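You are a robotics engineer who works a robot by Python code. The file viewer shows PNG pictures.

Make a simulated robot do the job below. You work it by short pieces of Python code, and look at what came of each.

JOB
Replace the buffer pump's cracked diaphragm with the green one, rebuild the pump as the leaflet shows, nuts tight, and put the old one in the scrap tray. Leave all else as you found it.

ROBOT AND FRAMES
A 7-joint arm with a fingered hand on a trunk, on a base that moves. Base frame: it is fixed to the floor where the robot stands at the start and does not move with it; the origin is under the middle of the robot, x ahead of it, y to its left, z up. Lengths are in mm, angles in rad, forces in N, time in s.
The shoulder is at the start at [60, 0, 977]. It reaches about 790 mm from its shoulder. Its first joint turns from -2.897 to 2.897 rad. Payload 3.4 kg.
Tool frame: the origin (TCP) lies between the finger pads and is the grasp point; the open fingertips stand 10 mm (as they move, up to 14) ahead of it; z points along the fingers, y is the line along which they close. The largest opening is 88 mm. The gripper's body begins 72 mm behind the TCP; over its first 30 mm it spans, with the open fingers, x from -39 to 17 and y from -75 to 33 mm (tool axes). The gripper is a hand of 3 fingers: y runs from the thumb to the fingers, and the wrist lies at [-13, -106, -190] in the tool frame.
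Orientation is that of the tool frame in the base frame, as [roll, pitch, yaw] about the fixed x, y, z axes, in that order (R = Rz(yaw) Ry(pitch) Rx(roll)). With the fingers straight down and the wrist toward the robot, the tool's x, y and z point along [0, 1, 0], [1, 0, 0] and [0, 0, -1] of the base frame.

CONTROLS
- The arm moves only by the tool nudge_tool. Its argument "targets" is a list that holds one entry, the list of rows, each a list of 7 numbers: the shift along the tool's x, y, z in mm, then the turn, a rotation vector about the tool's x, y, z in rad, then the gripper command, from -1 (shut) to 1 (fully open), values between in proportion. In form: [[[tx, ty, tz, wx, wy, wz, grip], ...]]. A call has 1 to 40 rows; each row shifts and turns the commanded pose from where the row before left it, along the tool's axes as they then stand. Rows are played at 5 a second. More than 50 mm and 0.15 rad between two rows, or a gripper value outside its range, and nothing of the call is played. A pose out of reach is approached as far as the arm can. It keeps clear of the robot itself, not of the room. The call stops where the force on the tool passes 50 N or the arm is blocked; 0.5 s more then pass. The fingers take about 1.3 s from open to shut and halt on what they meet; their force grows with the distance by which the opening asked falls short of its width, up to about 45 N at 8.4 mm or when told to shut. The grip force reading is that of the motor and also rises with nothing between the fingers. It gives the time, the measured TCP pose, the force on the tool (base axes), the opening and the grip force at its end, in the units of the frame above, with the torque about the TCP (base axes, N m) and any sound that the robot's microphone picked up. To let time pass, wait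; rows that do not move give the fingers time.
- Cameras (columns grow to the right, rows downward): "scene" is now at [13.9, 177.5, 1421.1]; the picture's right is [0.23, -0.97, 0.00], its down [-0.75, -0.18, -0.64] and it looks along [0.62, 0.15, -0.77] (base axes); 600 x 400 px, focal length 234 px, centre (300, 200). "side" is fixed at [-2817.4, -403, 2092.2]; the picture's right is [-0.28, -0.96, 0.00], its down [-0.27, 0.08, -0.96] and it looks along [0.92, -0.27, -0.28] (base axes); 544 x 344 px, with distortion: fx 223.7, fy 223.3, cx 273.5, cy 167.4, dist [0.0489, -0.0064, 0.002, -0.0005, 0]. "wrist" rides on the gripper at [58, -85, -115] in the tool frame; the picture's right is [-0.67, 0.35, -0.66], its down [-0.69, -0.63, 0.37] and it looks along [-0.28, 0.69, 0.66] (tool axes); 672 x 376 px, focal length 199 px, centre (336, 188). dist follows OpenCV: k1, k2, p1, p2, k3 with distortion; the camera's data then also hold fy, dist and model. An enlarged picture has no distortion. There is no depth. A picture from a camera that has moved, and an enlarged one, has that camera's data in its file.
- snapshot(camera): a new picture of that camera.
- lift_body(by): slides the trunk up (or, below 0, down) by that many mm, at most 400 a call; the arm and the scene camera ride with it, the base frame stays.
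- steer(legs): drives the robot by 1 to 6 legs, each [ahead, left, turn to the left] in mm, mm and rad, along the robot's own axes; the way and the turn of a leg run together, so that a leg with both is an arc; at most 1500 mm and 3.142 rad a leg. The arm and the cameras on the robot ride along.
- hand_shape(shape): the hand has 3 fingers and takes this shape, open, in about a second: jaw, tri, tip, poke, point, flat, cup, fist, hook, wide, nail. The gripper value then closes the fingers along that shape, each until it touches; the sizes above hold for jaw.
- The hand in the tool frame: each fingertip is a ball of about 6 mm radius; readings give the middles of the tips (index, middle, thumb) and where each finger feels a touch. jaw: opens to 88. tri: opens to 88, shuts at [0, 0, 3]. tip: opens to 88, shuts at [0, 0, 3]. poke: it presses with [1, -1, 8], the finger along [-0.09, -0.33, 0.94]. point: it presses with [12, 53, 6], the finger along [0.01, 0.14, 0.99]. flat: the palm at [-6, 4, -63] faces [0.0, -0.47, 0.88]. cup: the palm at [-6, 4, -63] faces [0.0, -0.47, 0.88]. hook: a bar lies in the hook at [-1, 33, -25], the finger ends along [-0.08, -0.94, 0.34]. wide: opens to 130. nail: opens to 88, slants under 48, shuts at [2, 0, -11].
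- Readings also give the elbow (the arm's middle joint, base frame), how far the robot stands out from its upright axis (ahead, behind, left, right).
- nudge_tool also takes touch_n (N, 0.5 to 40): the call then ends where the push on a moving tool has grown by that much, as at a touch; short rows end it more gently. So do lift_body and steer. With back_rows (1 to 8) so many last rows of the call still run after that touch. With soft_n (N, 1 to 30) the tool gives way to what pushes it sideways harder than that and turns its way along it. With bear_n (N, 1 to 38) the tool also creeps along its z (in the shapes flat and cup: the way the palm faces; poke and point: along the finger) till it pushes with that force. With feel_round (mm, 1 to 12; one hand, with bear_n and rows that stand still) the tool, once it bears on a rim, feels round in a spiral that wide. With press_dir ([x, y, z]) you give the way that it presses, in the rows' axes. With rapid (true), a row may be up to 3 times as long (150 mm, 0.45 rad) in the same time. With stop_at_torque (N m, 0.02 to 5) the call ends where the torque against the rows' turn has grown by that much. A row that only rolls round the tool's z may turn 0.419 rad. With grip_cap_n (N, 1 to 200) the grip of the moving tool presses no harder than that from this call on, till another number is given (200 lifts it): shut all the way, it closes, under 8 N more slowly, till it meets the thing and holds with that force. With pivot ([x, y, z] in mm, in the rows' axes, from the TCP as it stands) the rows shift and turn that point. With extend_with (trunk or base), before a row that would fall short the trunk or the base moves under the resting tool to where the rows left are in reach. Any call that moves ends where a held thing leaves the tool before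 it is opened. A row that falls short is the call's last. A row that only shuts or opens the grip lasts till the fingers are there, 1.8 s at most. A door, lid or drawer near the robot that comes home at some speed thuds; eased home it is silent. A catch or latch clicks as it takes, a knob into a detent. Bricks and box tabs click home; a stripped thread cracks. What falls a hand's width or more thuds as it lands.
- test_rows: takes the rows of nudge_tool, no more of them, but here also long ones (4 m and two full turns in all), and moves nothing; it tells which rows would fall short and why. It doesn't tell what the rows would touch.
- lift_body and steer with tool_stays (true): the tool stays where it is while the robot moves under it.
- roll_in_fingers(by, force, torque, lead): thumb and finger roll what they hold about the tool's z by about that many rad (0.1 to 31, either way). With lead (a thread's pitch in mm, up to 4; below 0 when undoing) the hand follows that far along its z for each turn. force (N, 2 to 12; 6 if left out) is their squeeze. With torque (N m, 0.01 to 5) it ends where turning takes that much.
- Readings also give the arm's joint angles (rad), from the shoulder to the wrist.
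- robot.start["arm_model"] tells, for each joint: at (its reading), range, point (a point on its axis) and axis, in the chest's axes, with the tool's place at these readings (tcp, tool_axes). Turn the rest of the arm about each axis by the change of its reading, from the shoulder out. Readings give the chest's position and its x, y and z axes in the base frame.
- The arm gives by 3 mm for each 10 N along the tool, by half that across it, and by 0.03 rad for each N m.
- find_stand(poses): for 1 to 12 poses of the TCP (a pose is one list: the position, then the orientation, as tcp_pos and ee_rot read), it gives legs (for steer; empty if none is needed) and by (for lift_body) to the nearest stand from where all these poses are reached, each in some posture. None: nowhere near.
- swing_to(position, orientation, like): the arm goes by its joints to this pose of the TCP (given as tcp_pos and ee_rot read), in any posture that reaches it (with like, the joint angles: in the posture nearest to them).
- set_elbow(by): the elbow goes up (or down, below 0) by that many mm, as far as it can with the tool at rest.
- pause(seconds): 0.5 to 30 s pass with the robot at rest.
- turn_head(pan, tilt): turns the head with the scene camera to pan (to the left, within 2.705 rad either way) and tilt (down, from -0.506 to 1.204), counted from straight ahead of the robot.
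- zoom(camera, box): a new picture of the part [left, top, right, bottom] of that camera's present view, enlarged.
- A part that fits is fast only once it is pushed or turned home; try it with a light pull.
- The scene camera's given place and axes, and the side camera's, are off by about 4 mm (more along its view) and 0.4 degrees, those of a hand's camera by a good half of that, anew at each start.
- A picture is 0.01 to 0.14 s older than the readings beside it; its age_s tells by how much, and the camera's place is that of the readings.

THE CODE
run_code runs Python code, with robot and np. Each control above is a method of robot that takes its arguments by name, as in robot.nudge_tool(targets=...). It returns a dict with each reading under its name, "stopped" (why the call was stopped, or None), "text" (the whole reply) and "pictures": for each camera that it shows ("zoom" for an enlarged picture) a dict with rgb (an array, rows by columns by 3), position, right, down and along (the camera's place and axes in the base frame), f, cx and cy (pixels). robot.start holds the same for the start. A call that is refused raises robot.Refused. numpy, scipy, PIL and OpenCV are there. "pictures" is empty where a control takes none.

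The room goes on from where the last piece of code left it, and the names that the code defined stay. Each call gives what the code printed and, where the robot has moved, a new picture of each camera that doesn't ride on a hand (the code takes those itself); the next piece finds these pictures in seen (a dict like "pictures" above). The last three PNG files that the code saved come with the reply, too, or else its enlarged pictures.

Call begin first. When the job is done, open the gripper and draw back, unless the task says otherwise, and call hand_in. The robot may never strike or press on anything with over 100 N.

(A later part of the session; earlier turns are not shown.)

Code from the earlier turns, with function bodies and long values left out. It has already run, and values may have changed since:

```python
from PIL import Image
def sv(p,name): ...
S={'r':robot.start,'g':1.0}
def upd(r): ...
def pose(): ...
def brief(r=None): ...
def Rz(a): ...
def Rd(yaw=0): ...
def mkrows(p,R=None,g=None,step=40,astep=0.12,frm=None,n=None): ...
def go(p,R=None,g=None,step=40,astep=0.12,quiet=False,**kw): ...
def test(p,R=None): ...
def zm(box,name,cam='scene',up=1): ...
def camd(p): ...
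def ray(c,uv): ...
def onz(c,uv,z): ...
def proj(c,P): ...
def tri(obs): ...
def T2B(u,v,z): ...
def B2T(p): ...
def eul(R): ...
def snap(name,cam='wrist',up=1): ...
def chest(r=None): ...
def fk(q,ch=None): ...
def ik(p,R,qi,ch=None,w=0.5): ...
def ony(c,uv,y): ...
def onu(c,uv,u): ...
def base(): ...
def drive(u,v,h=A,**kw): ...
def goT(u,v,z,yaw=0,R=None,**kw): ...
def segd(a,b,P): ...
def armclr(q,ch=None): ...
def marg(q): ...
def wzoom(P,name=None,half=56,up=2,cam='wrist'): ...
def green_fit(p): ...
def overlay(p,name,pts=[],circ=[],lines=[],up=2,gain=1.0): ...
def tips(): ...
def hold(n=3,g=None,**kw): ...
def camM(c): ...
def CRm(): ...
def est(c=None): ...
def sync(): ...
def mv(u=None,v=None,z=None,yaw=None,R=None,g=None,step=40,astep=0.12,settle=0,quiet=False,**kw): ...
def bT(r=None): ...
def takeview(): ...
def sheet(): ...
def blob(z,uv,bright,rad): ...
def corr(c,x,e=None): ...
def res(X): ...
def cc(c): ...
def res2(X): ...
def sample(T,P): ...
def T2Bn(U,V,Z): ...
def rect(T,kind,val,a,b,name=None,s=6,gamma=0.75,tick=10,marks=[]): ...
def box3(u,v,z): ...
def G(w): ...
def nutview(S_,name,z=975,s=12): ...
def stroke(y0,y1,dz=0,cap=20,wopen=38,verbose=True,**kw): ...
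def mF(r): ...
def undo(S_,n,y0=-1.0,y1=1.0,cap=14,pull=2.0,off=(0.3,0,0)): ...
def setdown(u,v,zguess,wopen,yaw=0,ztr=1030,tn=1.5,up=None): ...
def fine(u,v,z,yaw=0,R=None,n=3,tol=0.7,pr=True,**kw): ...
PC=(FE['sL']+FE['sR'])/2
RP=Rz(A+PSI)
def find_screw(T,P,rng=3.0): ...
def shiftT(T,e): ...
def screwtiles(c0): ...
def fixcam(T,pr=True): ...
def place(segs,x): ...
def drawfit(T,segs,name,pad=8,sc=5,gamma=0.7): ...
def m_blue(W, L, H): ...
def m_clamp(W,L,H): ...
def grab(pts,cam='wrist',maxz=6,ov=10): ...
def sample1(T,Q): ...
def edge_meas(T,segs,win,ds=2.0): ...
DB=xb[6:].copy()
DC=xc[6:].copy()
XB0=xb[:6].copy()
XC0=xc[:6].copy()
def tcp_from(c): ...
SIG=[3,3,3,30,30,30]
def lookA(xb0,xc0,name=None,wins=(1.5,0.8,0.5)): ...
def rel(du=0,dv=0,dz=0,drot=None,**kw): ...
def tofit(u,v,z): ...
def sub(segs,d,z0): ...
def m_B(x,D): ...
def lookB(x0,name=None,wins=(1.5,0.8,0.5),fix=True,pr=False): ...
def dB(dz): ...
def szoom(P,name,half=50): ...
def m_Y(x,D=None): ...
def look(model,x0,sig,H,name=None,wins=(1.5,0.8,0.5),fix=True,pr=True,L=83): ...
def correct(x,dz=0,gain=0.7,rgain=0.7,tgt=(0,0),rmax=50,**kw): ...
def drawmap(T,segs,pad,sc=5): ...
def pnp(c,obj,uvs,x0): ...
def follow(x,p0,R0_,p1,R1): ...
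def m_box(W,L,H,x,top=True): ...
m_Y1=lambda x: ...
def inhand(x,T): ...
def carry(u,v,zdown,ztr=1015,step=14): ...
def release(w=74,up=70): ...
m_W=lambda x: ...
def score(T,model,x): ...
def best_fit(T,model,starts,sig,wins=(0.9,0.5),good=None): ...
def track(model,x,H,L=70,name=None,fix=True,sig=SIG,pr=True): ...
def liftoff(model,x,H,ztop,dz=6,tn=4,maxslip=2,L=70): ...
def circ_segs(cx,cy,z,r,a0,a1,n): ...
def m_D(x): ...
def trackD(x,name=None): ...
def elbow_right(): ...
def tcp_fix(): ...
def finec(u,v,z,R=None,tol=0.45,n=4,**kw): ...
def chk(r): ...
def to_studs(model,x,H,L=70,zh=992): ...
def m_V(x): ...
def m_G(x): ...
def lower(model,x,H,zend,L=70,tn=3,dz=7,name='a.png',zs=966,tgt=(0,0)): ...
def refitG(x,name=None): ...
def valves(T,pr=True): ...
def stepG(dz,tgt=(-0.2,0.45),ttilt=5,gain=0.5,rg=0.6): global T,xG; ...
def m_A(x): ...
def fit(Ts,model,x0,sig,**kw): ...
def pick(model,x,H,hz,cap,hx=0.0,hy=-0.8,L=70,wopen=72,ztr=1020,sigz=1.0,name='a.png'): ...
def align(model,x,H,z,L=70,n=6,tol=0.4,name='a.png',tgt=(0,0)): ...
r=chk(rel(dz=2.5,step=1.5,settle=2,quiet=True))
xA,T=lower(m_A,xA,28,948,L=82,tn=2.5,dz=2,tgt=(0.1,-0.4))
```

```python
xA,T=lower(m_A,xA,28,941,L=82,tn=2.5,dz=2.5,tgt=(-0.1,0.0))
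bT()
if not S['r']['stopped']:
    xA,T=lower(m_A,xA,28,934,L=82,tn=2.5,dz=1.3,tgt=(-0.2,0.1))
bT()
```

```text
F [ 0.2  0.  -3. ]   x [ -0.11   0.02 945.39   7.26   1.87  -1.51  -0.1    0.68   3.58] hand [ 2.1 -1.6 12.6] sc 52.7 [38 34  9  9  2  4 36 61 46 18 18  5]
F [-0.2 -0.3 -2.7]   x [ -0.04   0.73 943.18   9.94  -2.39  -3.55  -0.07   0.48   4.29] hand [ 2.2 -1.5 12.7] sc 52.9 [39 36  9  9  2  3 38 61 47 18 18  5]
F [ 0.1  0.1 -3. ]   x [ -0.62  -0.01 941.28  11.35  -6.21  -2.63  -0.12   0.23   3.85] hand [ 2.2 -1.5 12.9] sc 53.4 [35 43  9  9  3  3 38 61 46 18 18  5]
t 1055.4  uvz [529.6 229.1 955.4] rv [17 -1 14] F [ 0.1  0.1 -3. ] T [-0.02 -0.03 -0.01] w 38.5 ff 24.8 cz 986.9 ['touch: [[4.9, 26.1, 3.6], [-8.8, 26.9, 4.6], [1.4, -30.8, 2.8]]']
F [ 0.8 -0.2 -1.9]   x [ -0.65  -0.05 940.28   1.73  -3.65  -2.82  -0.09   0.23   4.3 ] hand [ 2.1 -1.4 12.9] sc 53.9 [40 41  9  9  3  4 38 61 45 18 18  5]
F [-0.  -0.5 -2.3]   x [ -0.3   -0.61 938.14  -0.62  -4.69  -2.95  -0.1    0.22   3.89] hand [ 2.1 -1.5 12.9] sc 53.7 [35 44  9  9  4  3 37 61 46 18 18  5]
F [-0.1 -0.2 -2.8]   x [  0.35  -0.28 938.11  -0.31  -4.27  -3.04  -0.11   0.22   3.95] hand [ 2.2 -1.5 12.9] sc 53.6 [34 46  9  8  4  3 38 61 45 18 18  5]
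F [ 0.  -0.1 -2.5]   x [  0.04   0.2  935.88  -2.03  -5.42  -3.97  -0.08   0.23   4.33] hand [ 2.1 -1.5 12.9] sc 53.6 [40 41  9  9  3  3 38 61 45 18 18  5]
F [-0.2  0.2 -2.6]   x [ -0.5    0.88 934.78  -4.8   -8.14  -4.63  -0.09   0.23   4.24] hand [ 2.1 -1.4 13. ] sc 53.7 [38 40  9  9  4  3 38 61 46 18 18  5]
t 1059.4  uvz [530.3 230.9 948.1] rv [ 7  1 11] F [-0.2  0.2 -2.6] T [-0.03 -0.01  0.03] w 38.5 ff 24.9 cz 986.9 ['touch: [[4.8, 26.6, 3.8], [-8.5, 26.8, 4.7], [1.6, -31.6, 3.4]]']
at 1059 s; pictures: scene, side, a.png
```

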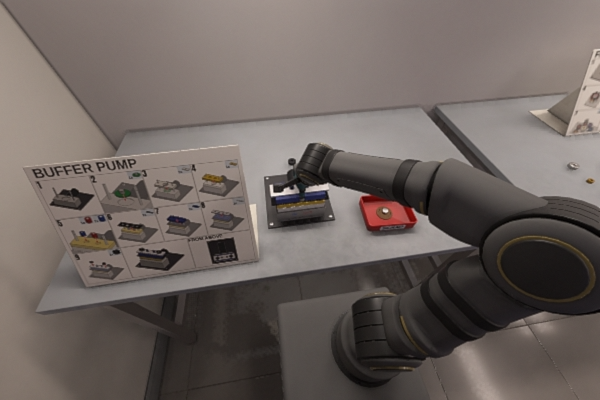

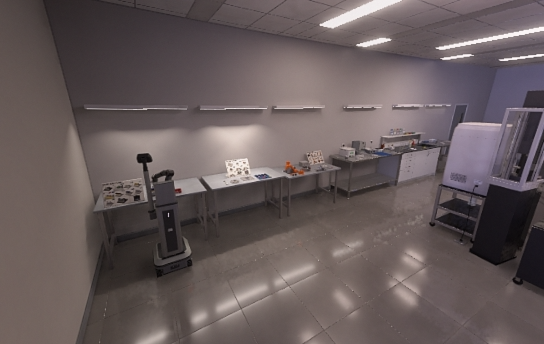

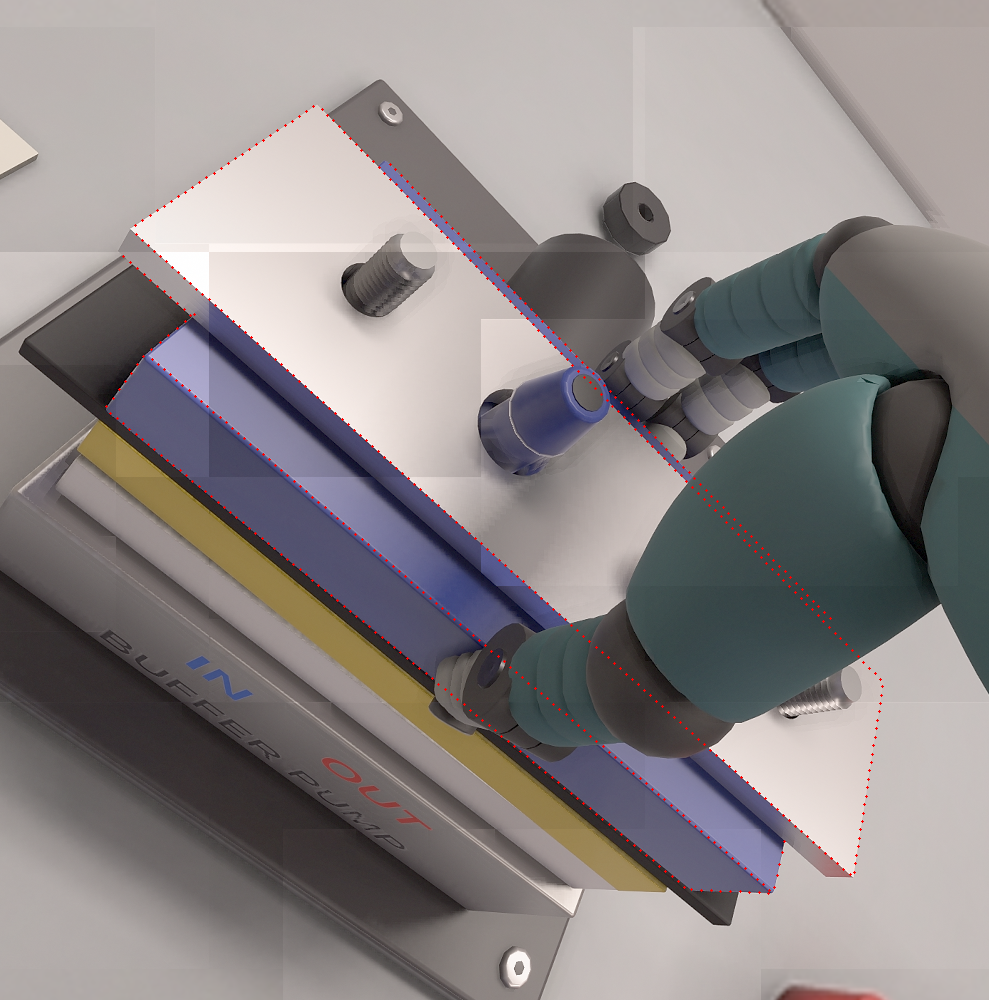

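```python
r,_=correct(xA,-2.2,gain=0.4,rgain=0.4,tgt=(-0.1,0.1),step=0.6,touch_n=3,settle=2,quiet=True); bT(r)
xA,T=track(m_A,xA,28,L=82,name='a.png')
```

```text
t 1061.2 stopped in row 6: the force on the tool changed by as much as was aske uvz [530.9 230.4 947.7] rv [ 9  7 11] F [-0.3  0.8 -0.3] T [-0.01 -0.06 -0.02] w 37.7 ff 25.0 cz 986.9 ['touch: [[5.3, 27.1, 4.7], [-10.0, 27.1, 7.6], [0.5, -31.1, 2.7]]']
  x [  0.44   0.68 933.56  -3.81   6.82  -6.51  -0.16   0.05   4.05] hand [ 2.2 -1.7 13.4] sc 53.3 [39 36  9  9  4  4 37 61 41 18 18  5]
at 1061 s; pictures: scene, side, a.png
```

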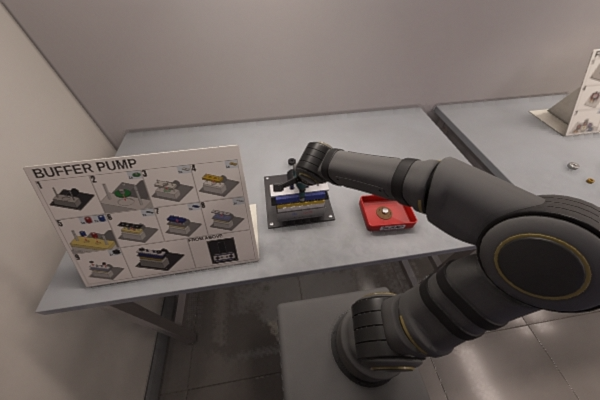

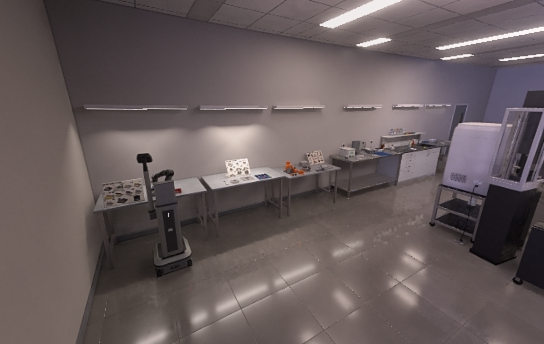

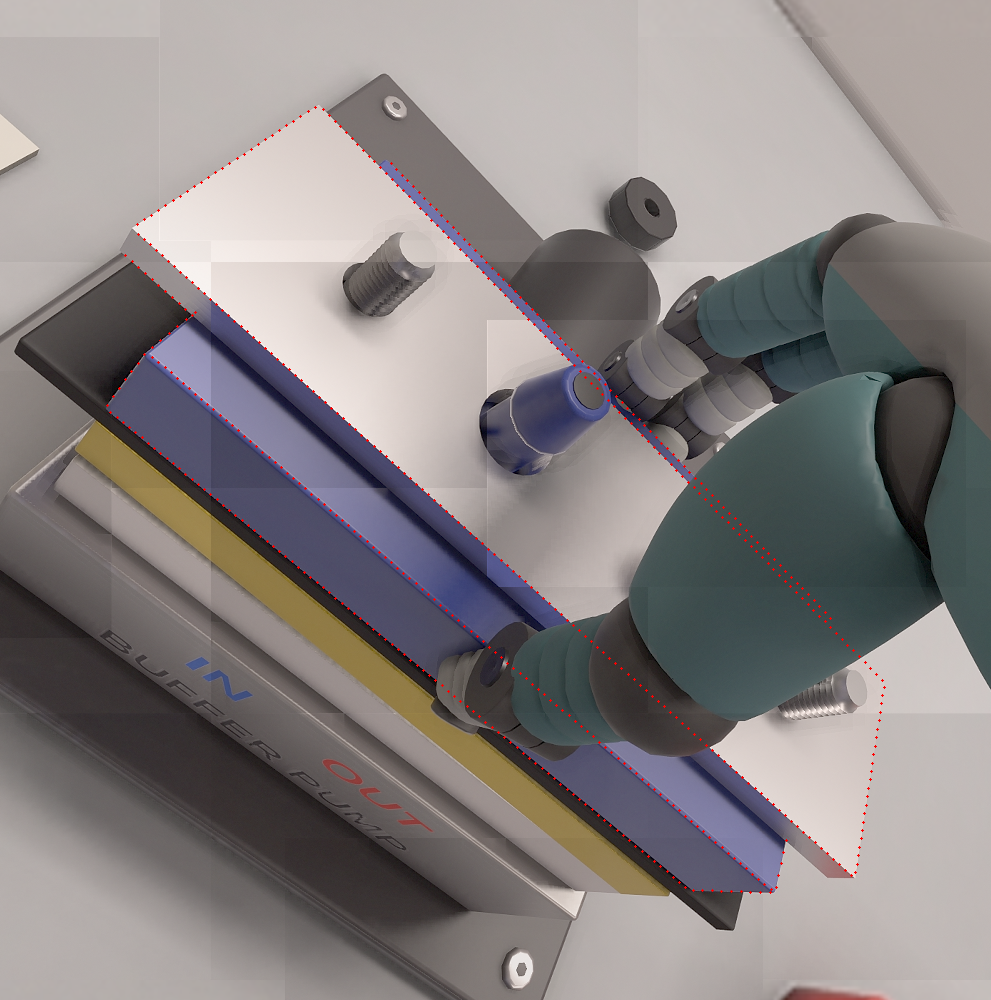

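```python
hold(2,g=-1,grip_cap_n=4); hold(1,g=G(58)); hold(1,g=G(72)); hold(2); bT()
r=rel(dz=60,step=8,touch_n=4,quiet=True,settle=2); bT(r)
xA2,T=look(m_A,xA,SIG+[1,1,10] if len(xA)>6 and len(SIG)==6 and False else SIG,28,'a.png',L=85)
print(XB0,XC0)
```

```text
t 1064.5  uvz [530.6 230.1 947.6] rv [ 9  9 11] F [-0.2 -0.2 -0. ] T [-0.    0.03 -0.02] w 74.6 ff 0.0 cz 986.9 
t 1068.2  uvz [ 531.9  230.3 1006.2] rv [ 9  9 11] F [-0.1  0.  -0. ] T [0.01 0.03 0.  ] w 74.7 ff 0.1 cz 986.9 
  x [ -0.27   0.75 933.71   2.37   5.43   3.16  -0.25   0.05   3.02] tcp [ 532.1   230.59 1005.43] inl [37, 64, 9, 9, 2, 3, 38, 60, 58, 18, 15, 5]
[ -0.01   0.18 933.41  -0.02   0.02  -2.18] [ -0.43   0.22 954.34  -0.01   0.01   5.13]
at 1068 s; pictures: scene, side, a.png
```

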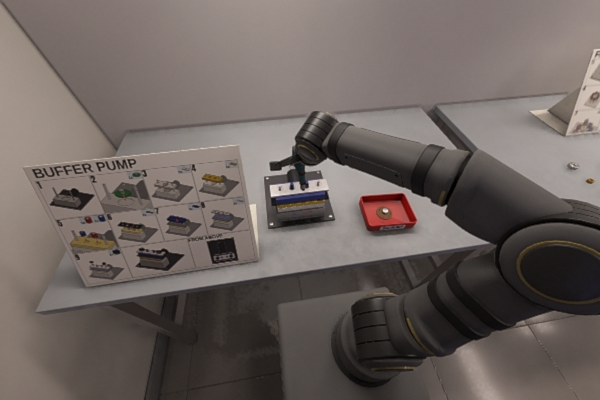

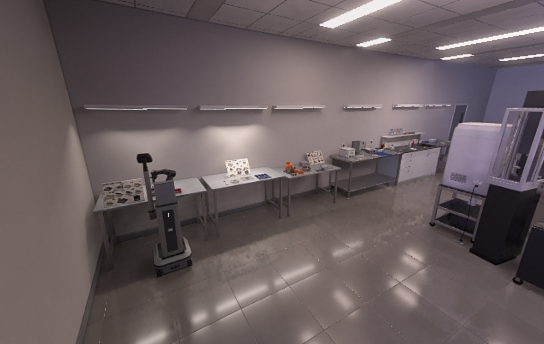

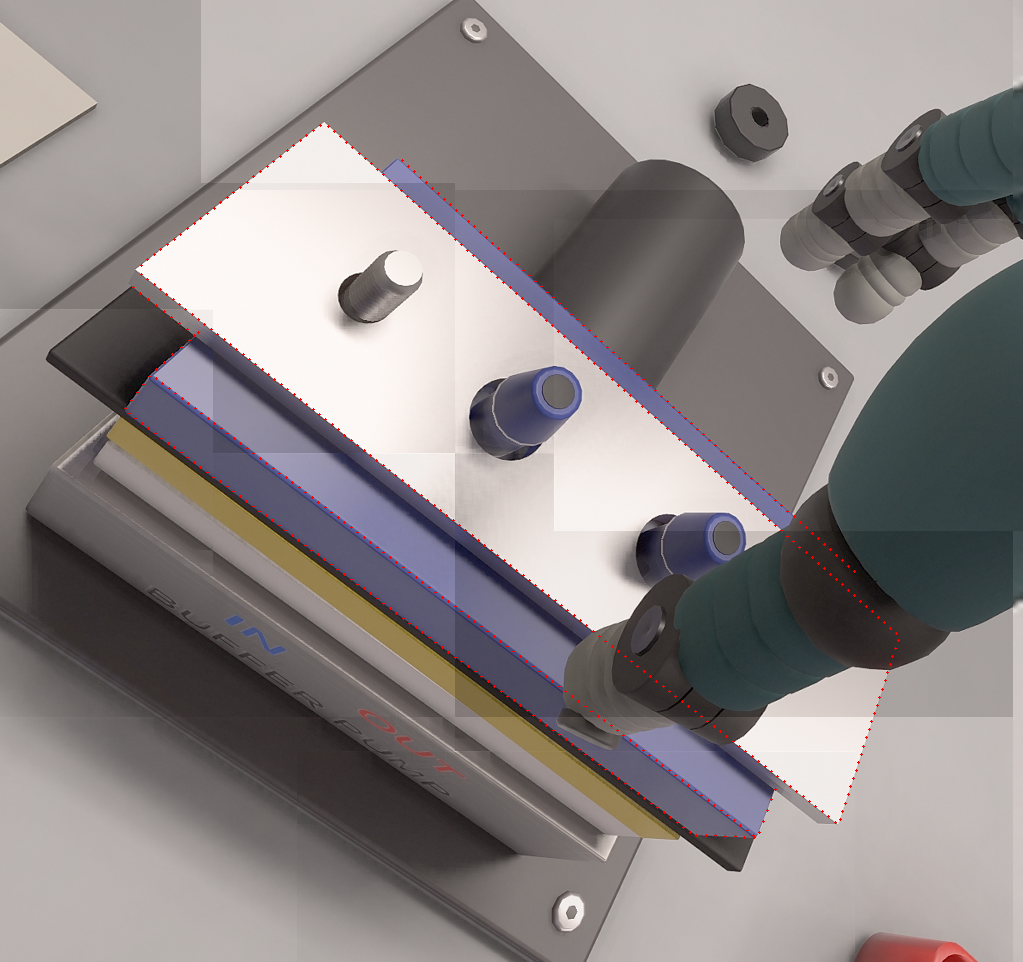

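```python
p=zm([25,145,265,305],'b.png',up=2)
p=zm([70,232,160,292],'c.png',up=2)
p=zm([130,225,250,285],'d.png',up=2)
```

```text
at 1068 s; pictures: b.png, c.png, d.png
```

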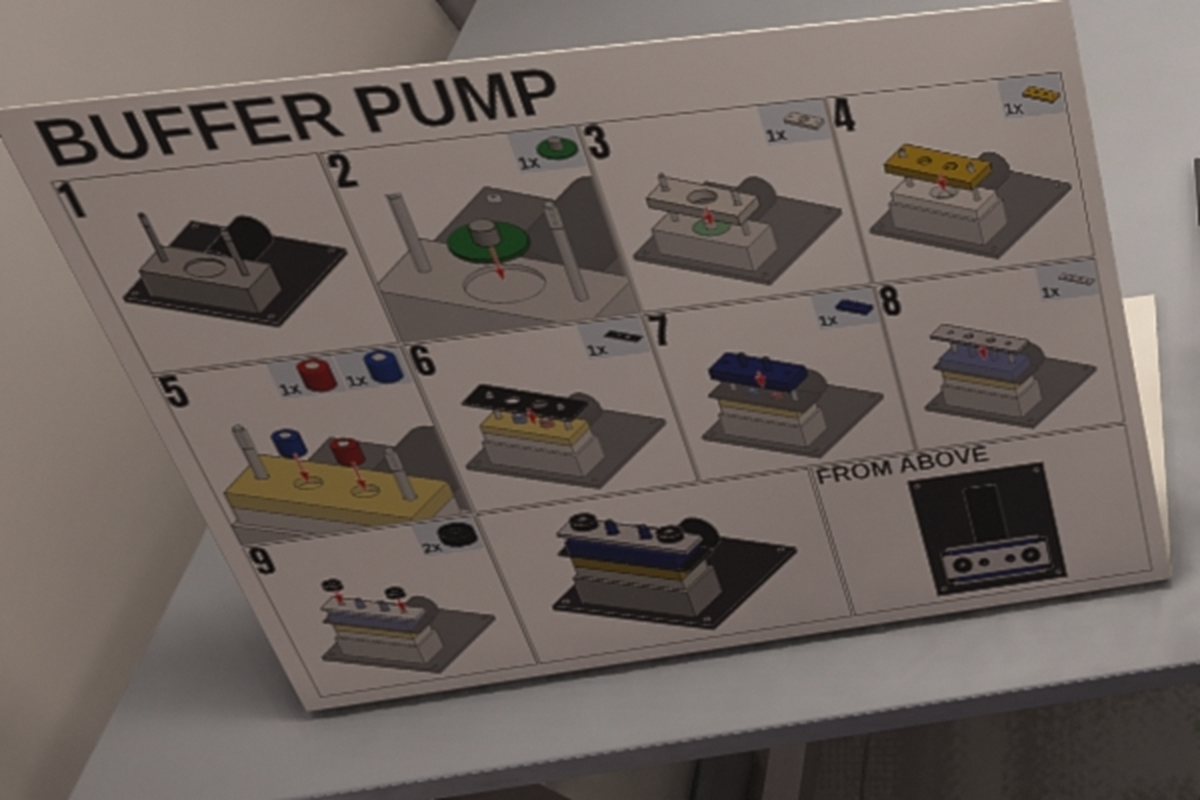

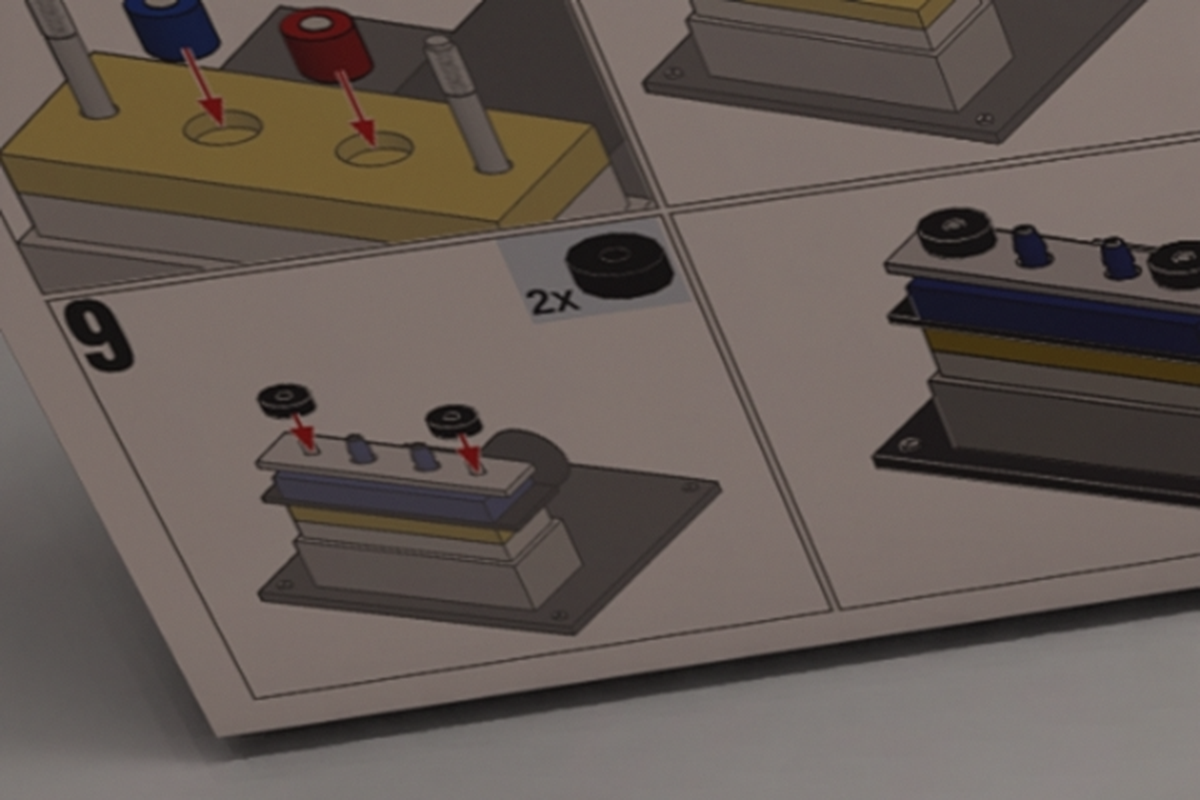

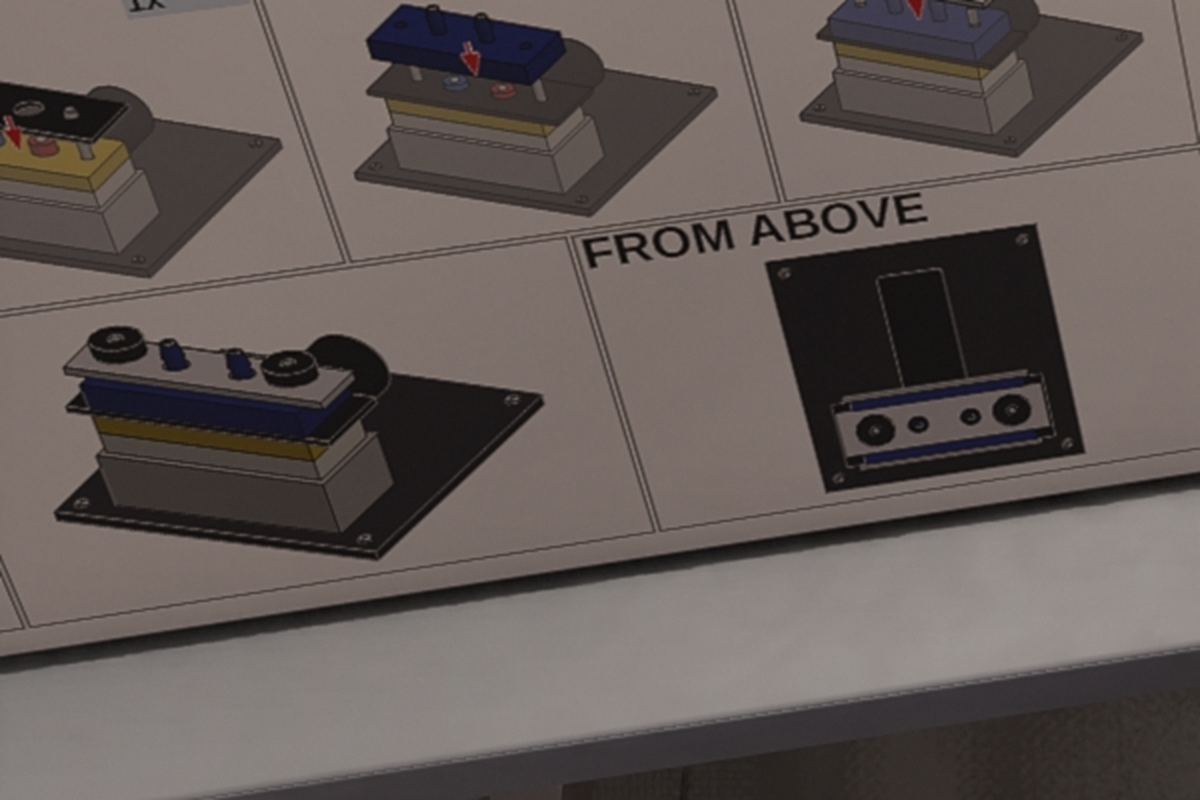

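```python
TT=[T]
for (u,v,z) in [(531,170,1012),(490,200,1012)]:
    r=mv(u,v,z,yaw=0,step=15,settle=2,quiet=True)
    x_,T_=look(m_A,xA2,SIG,28,'a.png',L=85); TT.append(T_)
x_=fit(TT,m_A,xA2,SIG,wins=(1.0,0.5,0.4),pr=False); print(x_.round(2))
```

```text
  x [ -0.31   0.76 933.64  -7.07  11.15   2.73  -0.39  -0.    -0.59] tcp [ 531.16  171.45 1011.44] inl [64, 64, 9, 7, 0, 1, 57, 76, 76, 13, 17, 4]
  x [ -0.05   0.66 933.61   0.41   2.08   5.63  -0.4   -0.05   0.17] tcp [ 491.89  201.35 1010.99] inl [63, 64, 9, 2, 3, 3, 64, 73, 74, 18, 7, 5]
[ -0.22   0.66 933.7   -1.3    5.15   3.85  -0.34   0.06   0.77]
at 1071 s; pictures: scene, side, a.png
```

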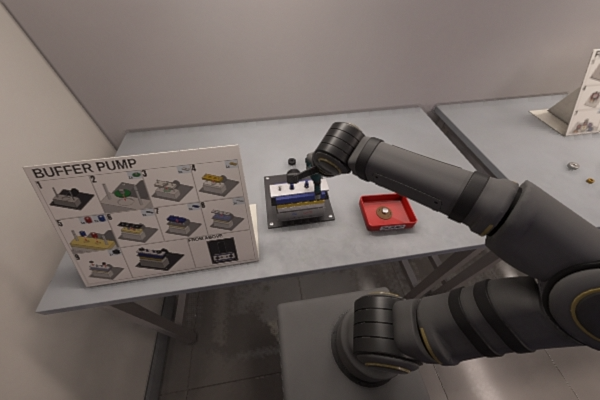

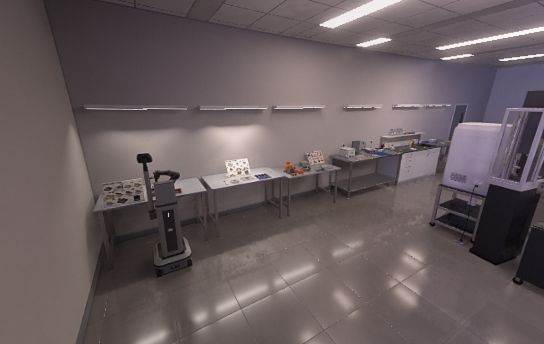

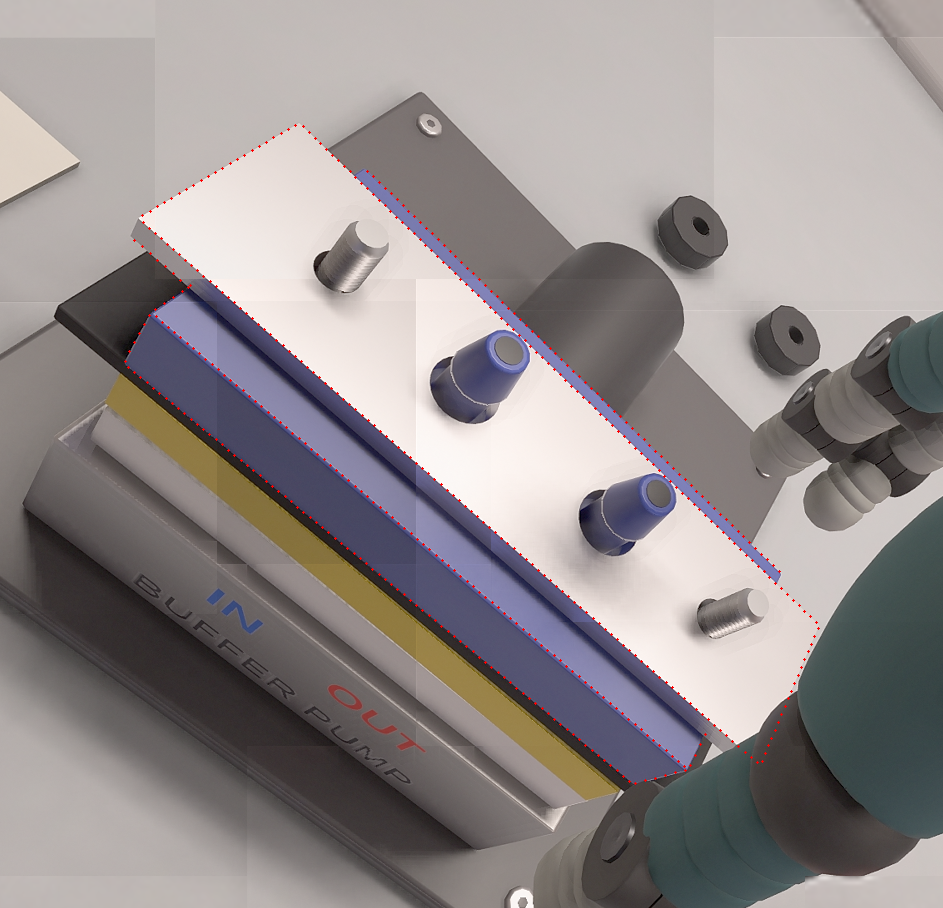

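```python
print(DB,DC)
T=fixcam(grab(box3((495,530),(150,313),(890,962))))
rect(T,'front',529.07-DB[0]/2 if DB[0]<70 else 529.07-DB[1]/2,(150,313),(885,985),'a.png',s=8,gamma=0.6)
T=grab(box3((720,765),(145,250),(850,866)))
rect(T,'top',864.7,(135,260),(710,775),'b.png',s=9,gamma=0.6,marks=[(741.4,165.4,14.5),(742.4,227.3,14.5)])
```

```text
[ 57.25 131.79  20.54] [ 40.   155.71   5.91]
fix [('FL', 132), ('FR', 132), ('BL', 78)] e [ 0.48 -0.42  0.2 ] [-0.4 -1.  -0.7] res 0.2
at 1071 s; pictures: a.png, b.png
```

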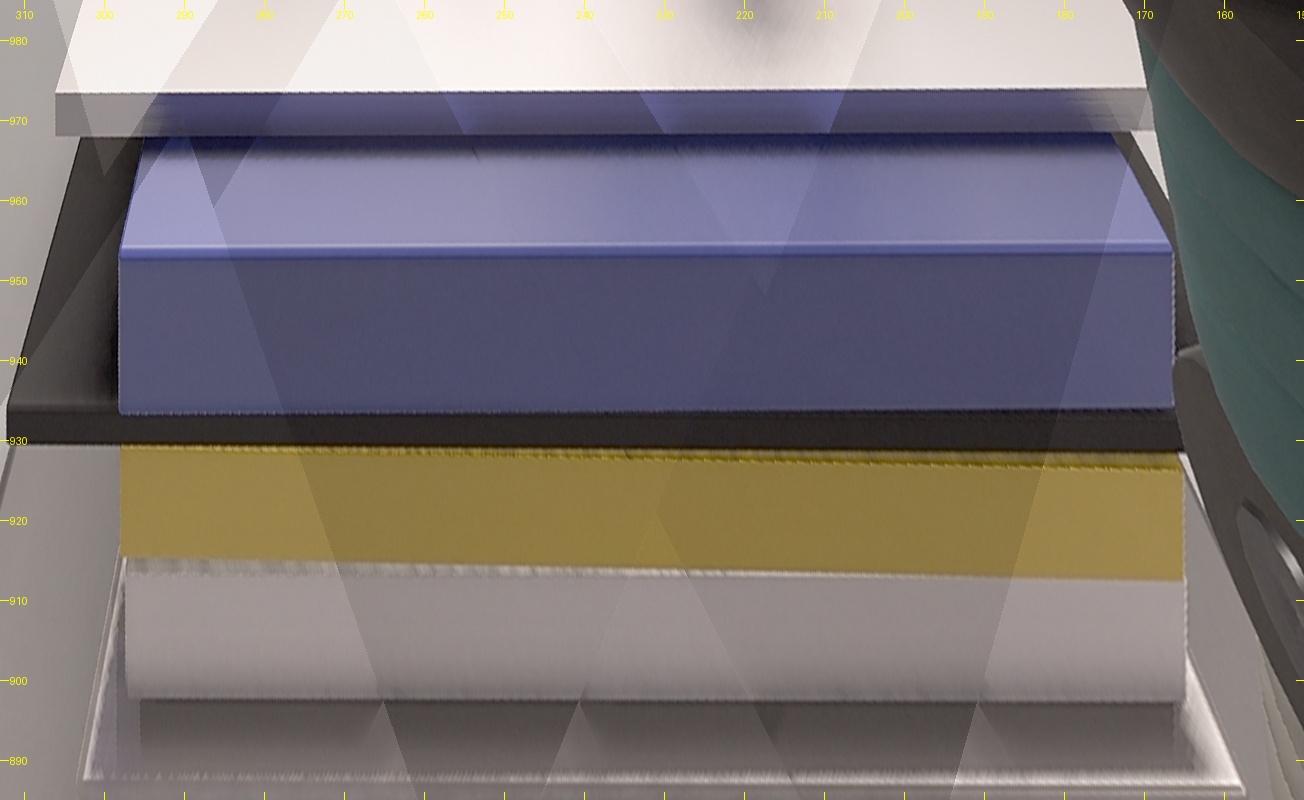

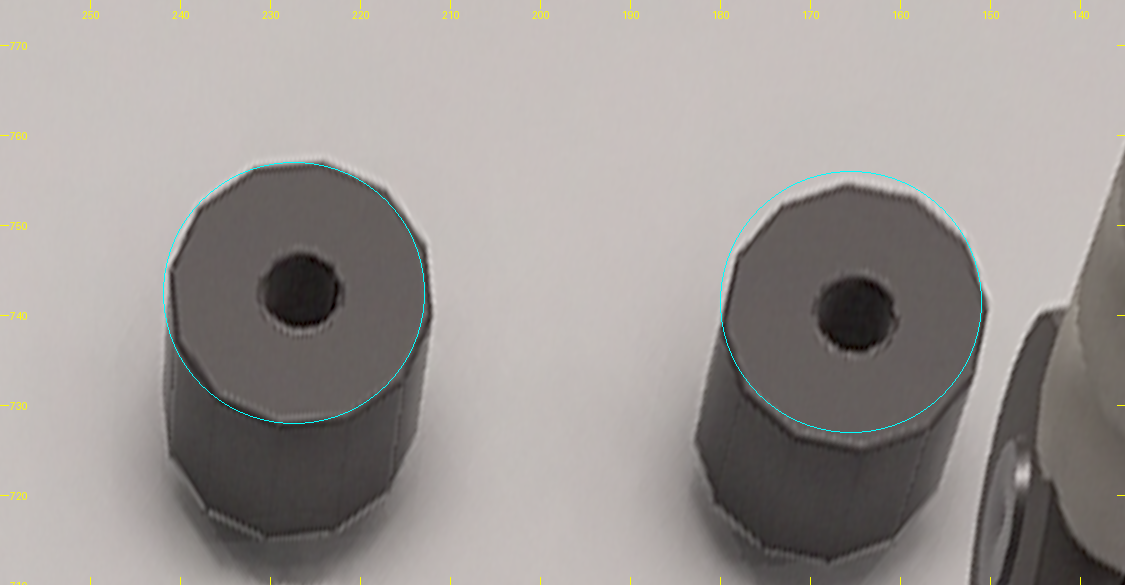

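```python
r=mv(z=1025,quiet=True)
upd(robot.hand_shape(shape='tip')); S['g']=1; bT()
r=mv(742.5,226.5,1025,yaw=0,g=G(50),step=30,quiet=True)
r=mv(z=905,step=20,settle=2,touch_n=4)
print(S['r']['joint angles'],S['r']['fingertips'])
fine(742.5,226.5,905)
T=grab(box3((720,765),(145,250),(850,866)))
rect(T,'top',864.7,(135,260),(710,775),'b.png',s=9,gamma=0.6,marks=[(741.4,165.4,14.5),(742.4,227.3,14.5)])
Image.fromarray(np.asarray(T[0]['rgb']).astype('uint8')).resize((1344,752)).save('a.png')
```

```text
t 1072.3  uvz [ 491.   201.7 1024.3] rv [-2  1  3] F [-0.2 -0.9  0.3] T [ 0.02 -0.    0.04] w 76.3 ff 0.0 cz 986.7 
t 1080.2  uvz [743.3 228.8 903.2] rv [-1  3  3] F [-0.   0.   0.1] T [-0.03 -0.01  0.03] w 51.8 ff 0.1 cz 987.9 
[0.415, 0.819, 0.916, 1.333, -1.08, 0.764, 0.742] [[0.1, 31.9, 3.2], [-7.8, -2.8, -39.9], [0.4, -31.3, 3.2]]
fine [742.36 226.62 905.99] rv [-2.  2. -3.]
at 1084 s; pictures: scene, side, b.png, a.png
```

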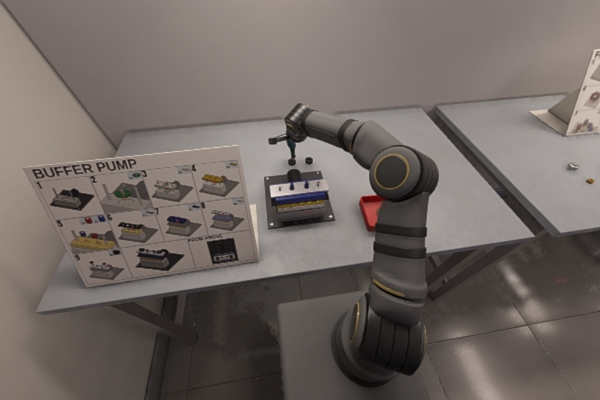

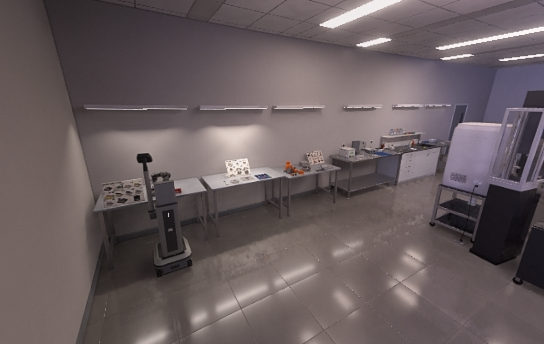

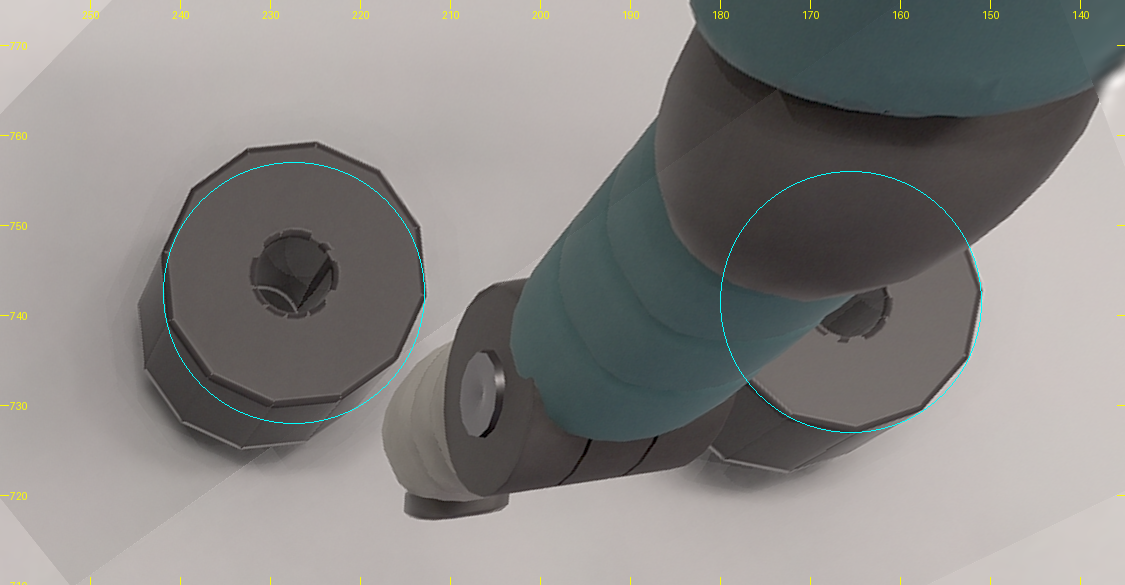

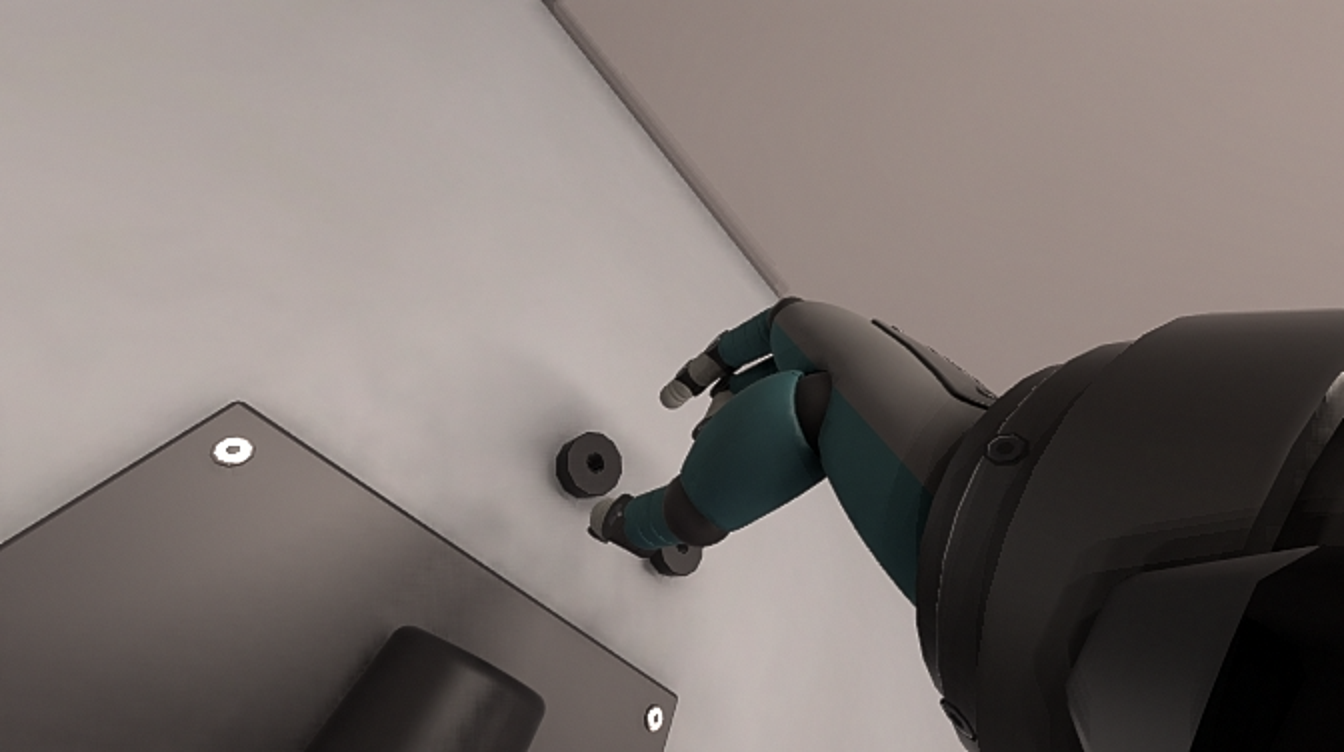

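```python
def m_nutd(x,Rn=14.6,hn=10.0,cam=None):
    # origin at the middle of the top face
    t=np.radians(15+30*np.arange(13)); P=np.c_[Rn*np.cos(t),Rn*np.sin(t),0*t]
    segs=place([(P[i]*0.9+P[i+1]*0.1,P[i]*0.1+P[i+1]*0.9) for i in range(12)],x)
    Pb=P-[0,0,hn]; sb=place([(Pb[i]*0.9+Pb[i+1]*0.1,Pb[i]*0.1+Pb[i+1]*0.9) for i in range(12)],x)
    return segs,sb
NM={'Rn':14.6,'hn':10.0,'vis':[3,4,5,6,7]}
def m_N(x):
    a,b=m_nutd(x,NM['Rn'],NM['hn']); return a+[b[i] for i in NM['vis']]
def setvis(x,c):
    a,b=m_nutd(x); cen=np.mean([s[0] for s in b],0); o=np.array(c['position'])
    v=[]
    for i,s in enumerate(b):
        m=(s[0]+s[1])/2; n=(m-cen)/np.linalg.norm(m-cen); d=(o-m)/np.linalg.norm(o-m)
        if n@d>0.12: v.append(i)
    NM['vis']=v
xN=tofit(744.6,227.3,864.7); xN[5]=90
TN=[]
for (u,v,z) in [(742.5,226.5,905),(742.5,200,890),(775,215,885)]:
    fine(u,v,z,pr=False)
    T=grab(box3((722,765),(207,250),(850,866))); TN.append(T)
    setvis(xN,T[0])
    st=[xN+np.r_[a,b,0,0,0,0] for a in (-1.5,0,1.5) for b in (-1.5,0,1.5)]
    s_,x_,cnt=best_fit(T,m_N,st,[3,3,3,2,2,60],wins=(1.5,0.8,0.5))
    print(x_.round(2),B2T(PC+RP@x_[:3]).round(2),s_,cnt)
    drawfit(T,m_N(x_),'abc'[len(TN)-1]+'.png',pad=12,sc=12,gamma=0.55)
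    mv(z=905,quiet=True)
```

```text
[213.7   -1.51 868.1    0.87  40.43  91.86] [742.76 229.6  868.1 ] 25.662924868337377 [3 3 0 2 3 3 0 3 3 3 3 3 3 3 3 3 3]
[212.2   -2.63 868.31   0.36  35.79  96.82] [741.26 228.48 868.31] 25.98076211353316 [3 3 3 0 3 3 0 3 3 3 3 3 3 3 3 3 3]
[213.93  -2.66 866.32  -0.09  -0.61 100.14] [742.98 228.44 866.32] 21.784609690826528 [3 3 3 0 0 3 3 3 0 3 3 3 3 3 1 3]
at 1094 s; pictures: scene, side, a.png, b.png, c.png
```

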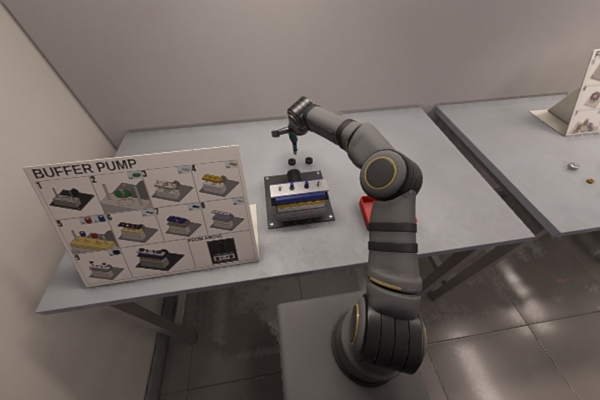

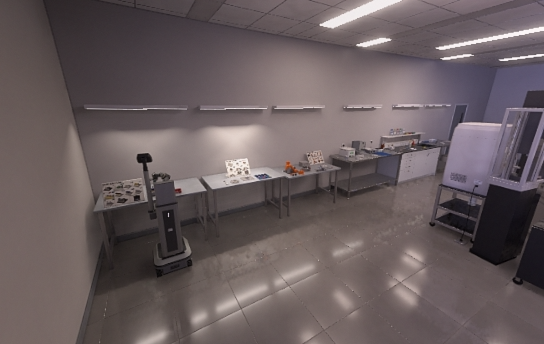

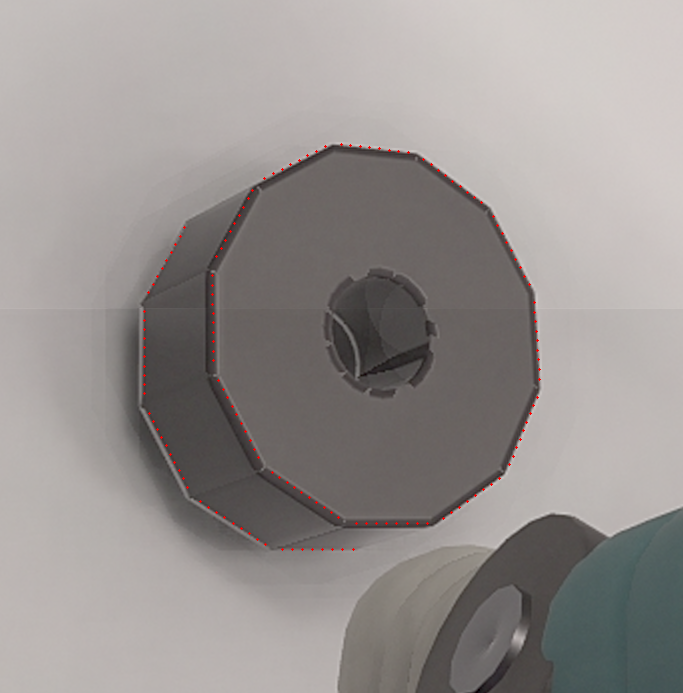

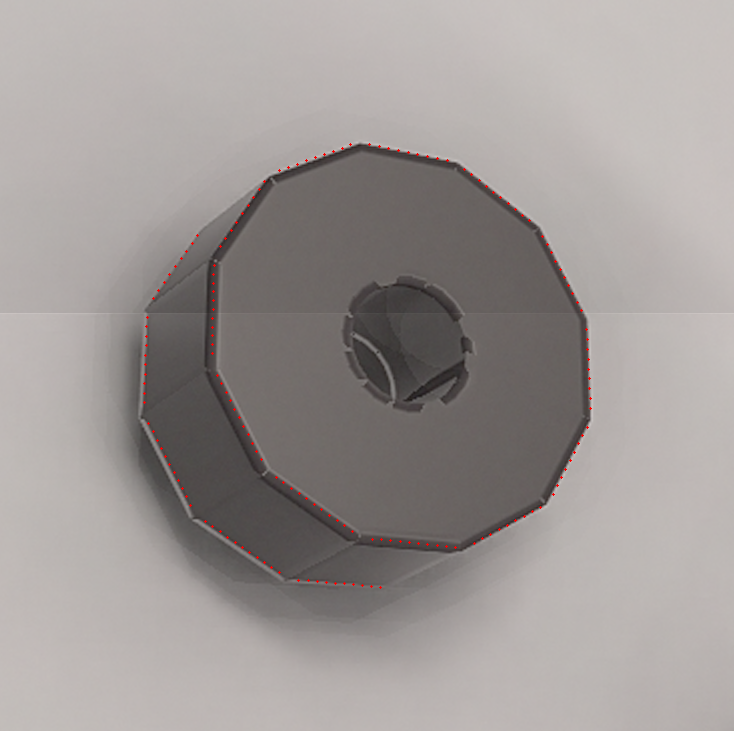

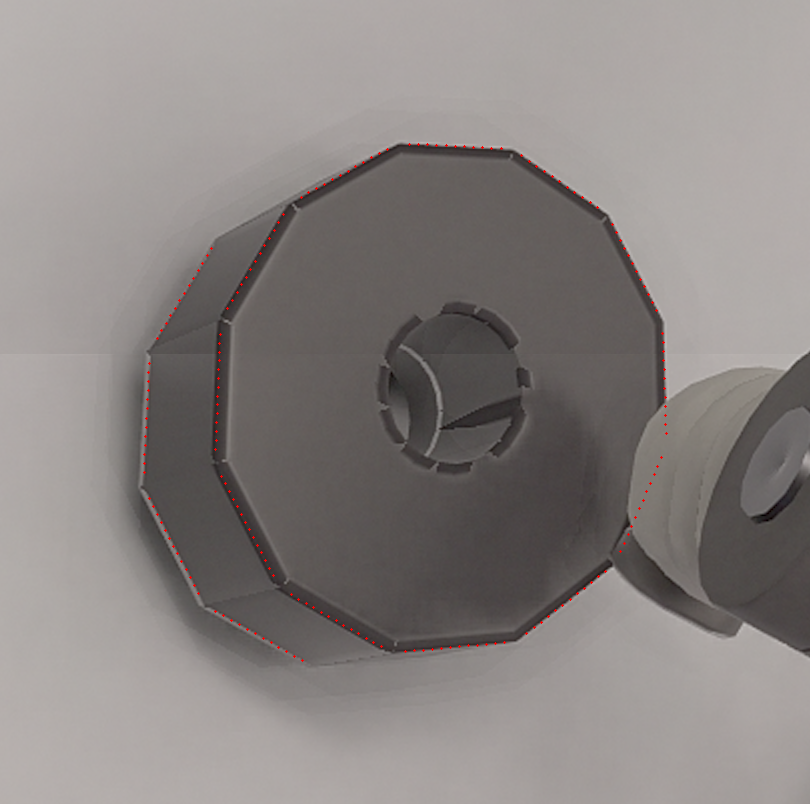

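```python
def ring(R,z,idx,f=0.1):
    t=np.radians(15+30*np.arange(13)); P=np.c_[R*np.cos(t),R*np.sin(t),z+0*t]
    return [(P[i]*(1-f)+P[i+1]*f,P[i]*f+P[i+1]*(1-f)) for i in idx]
NM.update(R=15.0,b=0.5,h=10.0,near=[],far=[])
def m_N(x):
    R,b,h=NM['R'],NM['b'],NM['h']
    return place(ring(R,-b,NM['far'])+ring(R,-h+b,NM['vis'])+ring(R-b*1.035,0,NM['near']),x)
def setvis(x,c):
    sb=place(ring(15,-5,range(12)),x); cen=np.mean([(s[0]+s[1])/2 for s in sb],0); o=np.array(c['position']); dd=[]
    for s in sb:
        m=(s[0]+s[1])/2; n=(m-cen)/np.linalg.norm(m-cen); d=(o-m)/np.linalg.norm(o-m); dd.append(n@d)
    dd=np.array(dd); NM['vis']=list(np.where(dd>0.06)[0]); NM['far']=list(np.where(dd<-0.02)[0]); NM['near']=list(np.where(dd>0.06)[0])
xs=[]
for k,T in enumerate(TN):
    x0=tofit(744.4,227.6,865); x0[5]=95; setvis(x0,T[0])
    st=[x0+np.r_[a,b,0,0,0,0] for a in (-1.5,0,1.5) for b in (-1.5,0,1.5)]
    s_,x_,cnt=best_fit(T,m_N,st,[3,3,3,2,2,60],wins=(1.2,0.5,0.25))
    x_=fit([T],m_N,x_,[3,3,3,30,30,60],wins=(0.25,),pr=True)
    print(x_.round(2),B2T(PC+RP@x_[:3]).round(2),s_,cnt); xs.append(x_)
    drawfit(T,m_N(x_),'abc'[k]+'.png',pad=6,sc=14,gamma=0.55)
```

```text
inl 41/43 per edge [(3, 0.0), (3, -0.12), (3, 0.03), (3, 0.01), (3, -0.02), (3, 0.01), (3, 0.0), (3, -0.01), (3, 0.0), (3, -0.02), (3, 0.04), (0, -0.35), (2, 0.1), (2, -0.04), (2, 0.01), (2, 0.13)]
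[214.58  -2.35 865.52 -12.52 -47.44 103.24] [743.64 228.76 865.52] 21.245311517612276 [3 0 3 3 3 3 3 3 2 3 3 0 0 2 2 2]
inl 37/40 per edge [(3, -0.02), (3, -0.13), (3, -0.1), (3, 0.01), (3, 0.06), (3, 0.05), (3, 0.01), (3, 0.16), (0, None), (3, 0.24), (3, 0.03), (2, -0.17), (2, -0.0), (2, 0.01), (2, -0.06), (2, -0.15)]
[213.51  -3.17 866.1    6.09   7.09 103.49] [742.57 227.94 866.1 ] 20.099047147670305 [3 3 3 3 3 3 3 1 0 0 3 0 2 2 2 1]
inl 35/37 per edge [(3, -0.14), (3, -0.06), (2, -0.22), (3, 0.14), (3, 0.09), (3, 0.0), (3, -0.03), (3, 0.09), (3, 0.13), (3, 0.0), (2, -0.11), (2, 0.01), (2, -0.02), (2, -0.11)]
[214.8   -3.37 864.53  15.51   7.93 100.54] [743.86 227.74 864.53] 19.83109795523918 [3 3 0 3 3 3 3 3 3 3 0 2 2 2]
at 1094 s; pictures: a.png, b.png, c.png
```

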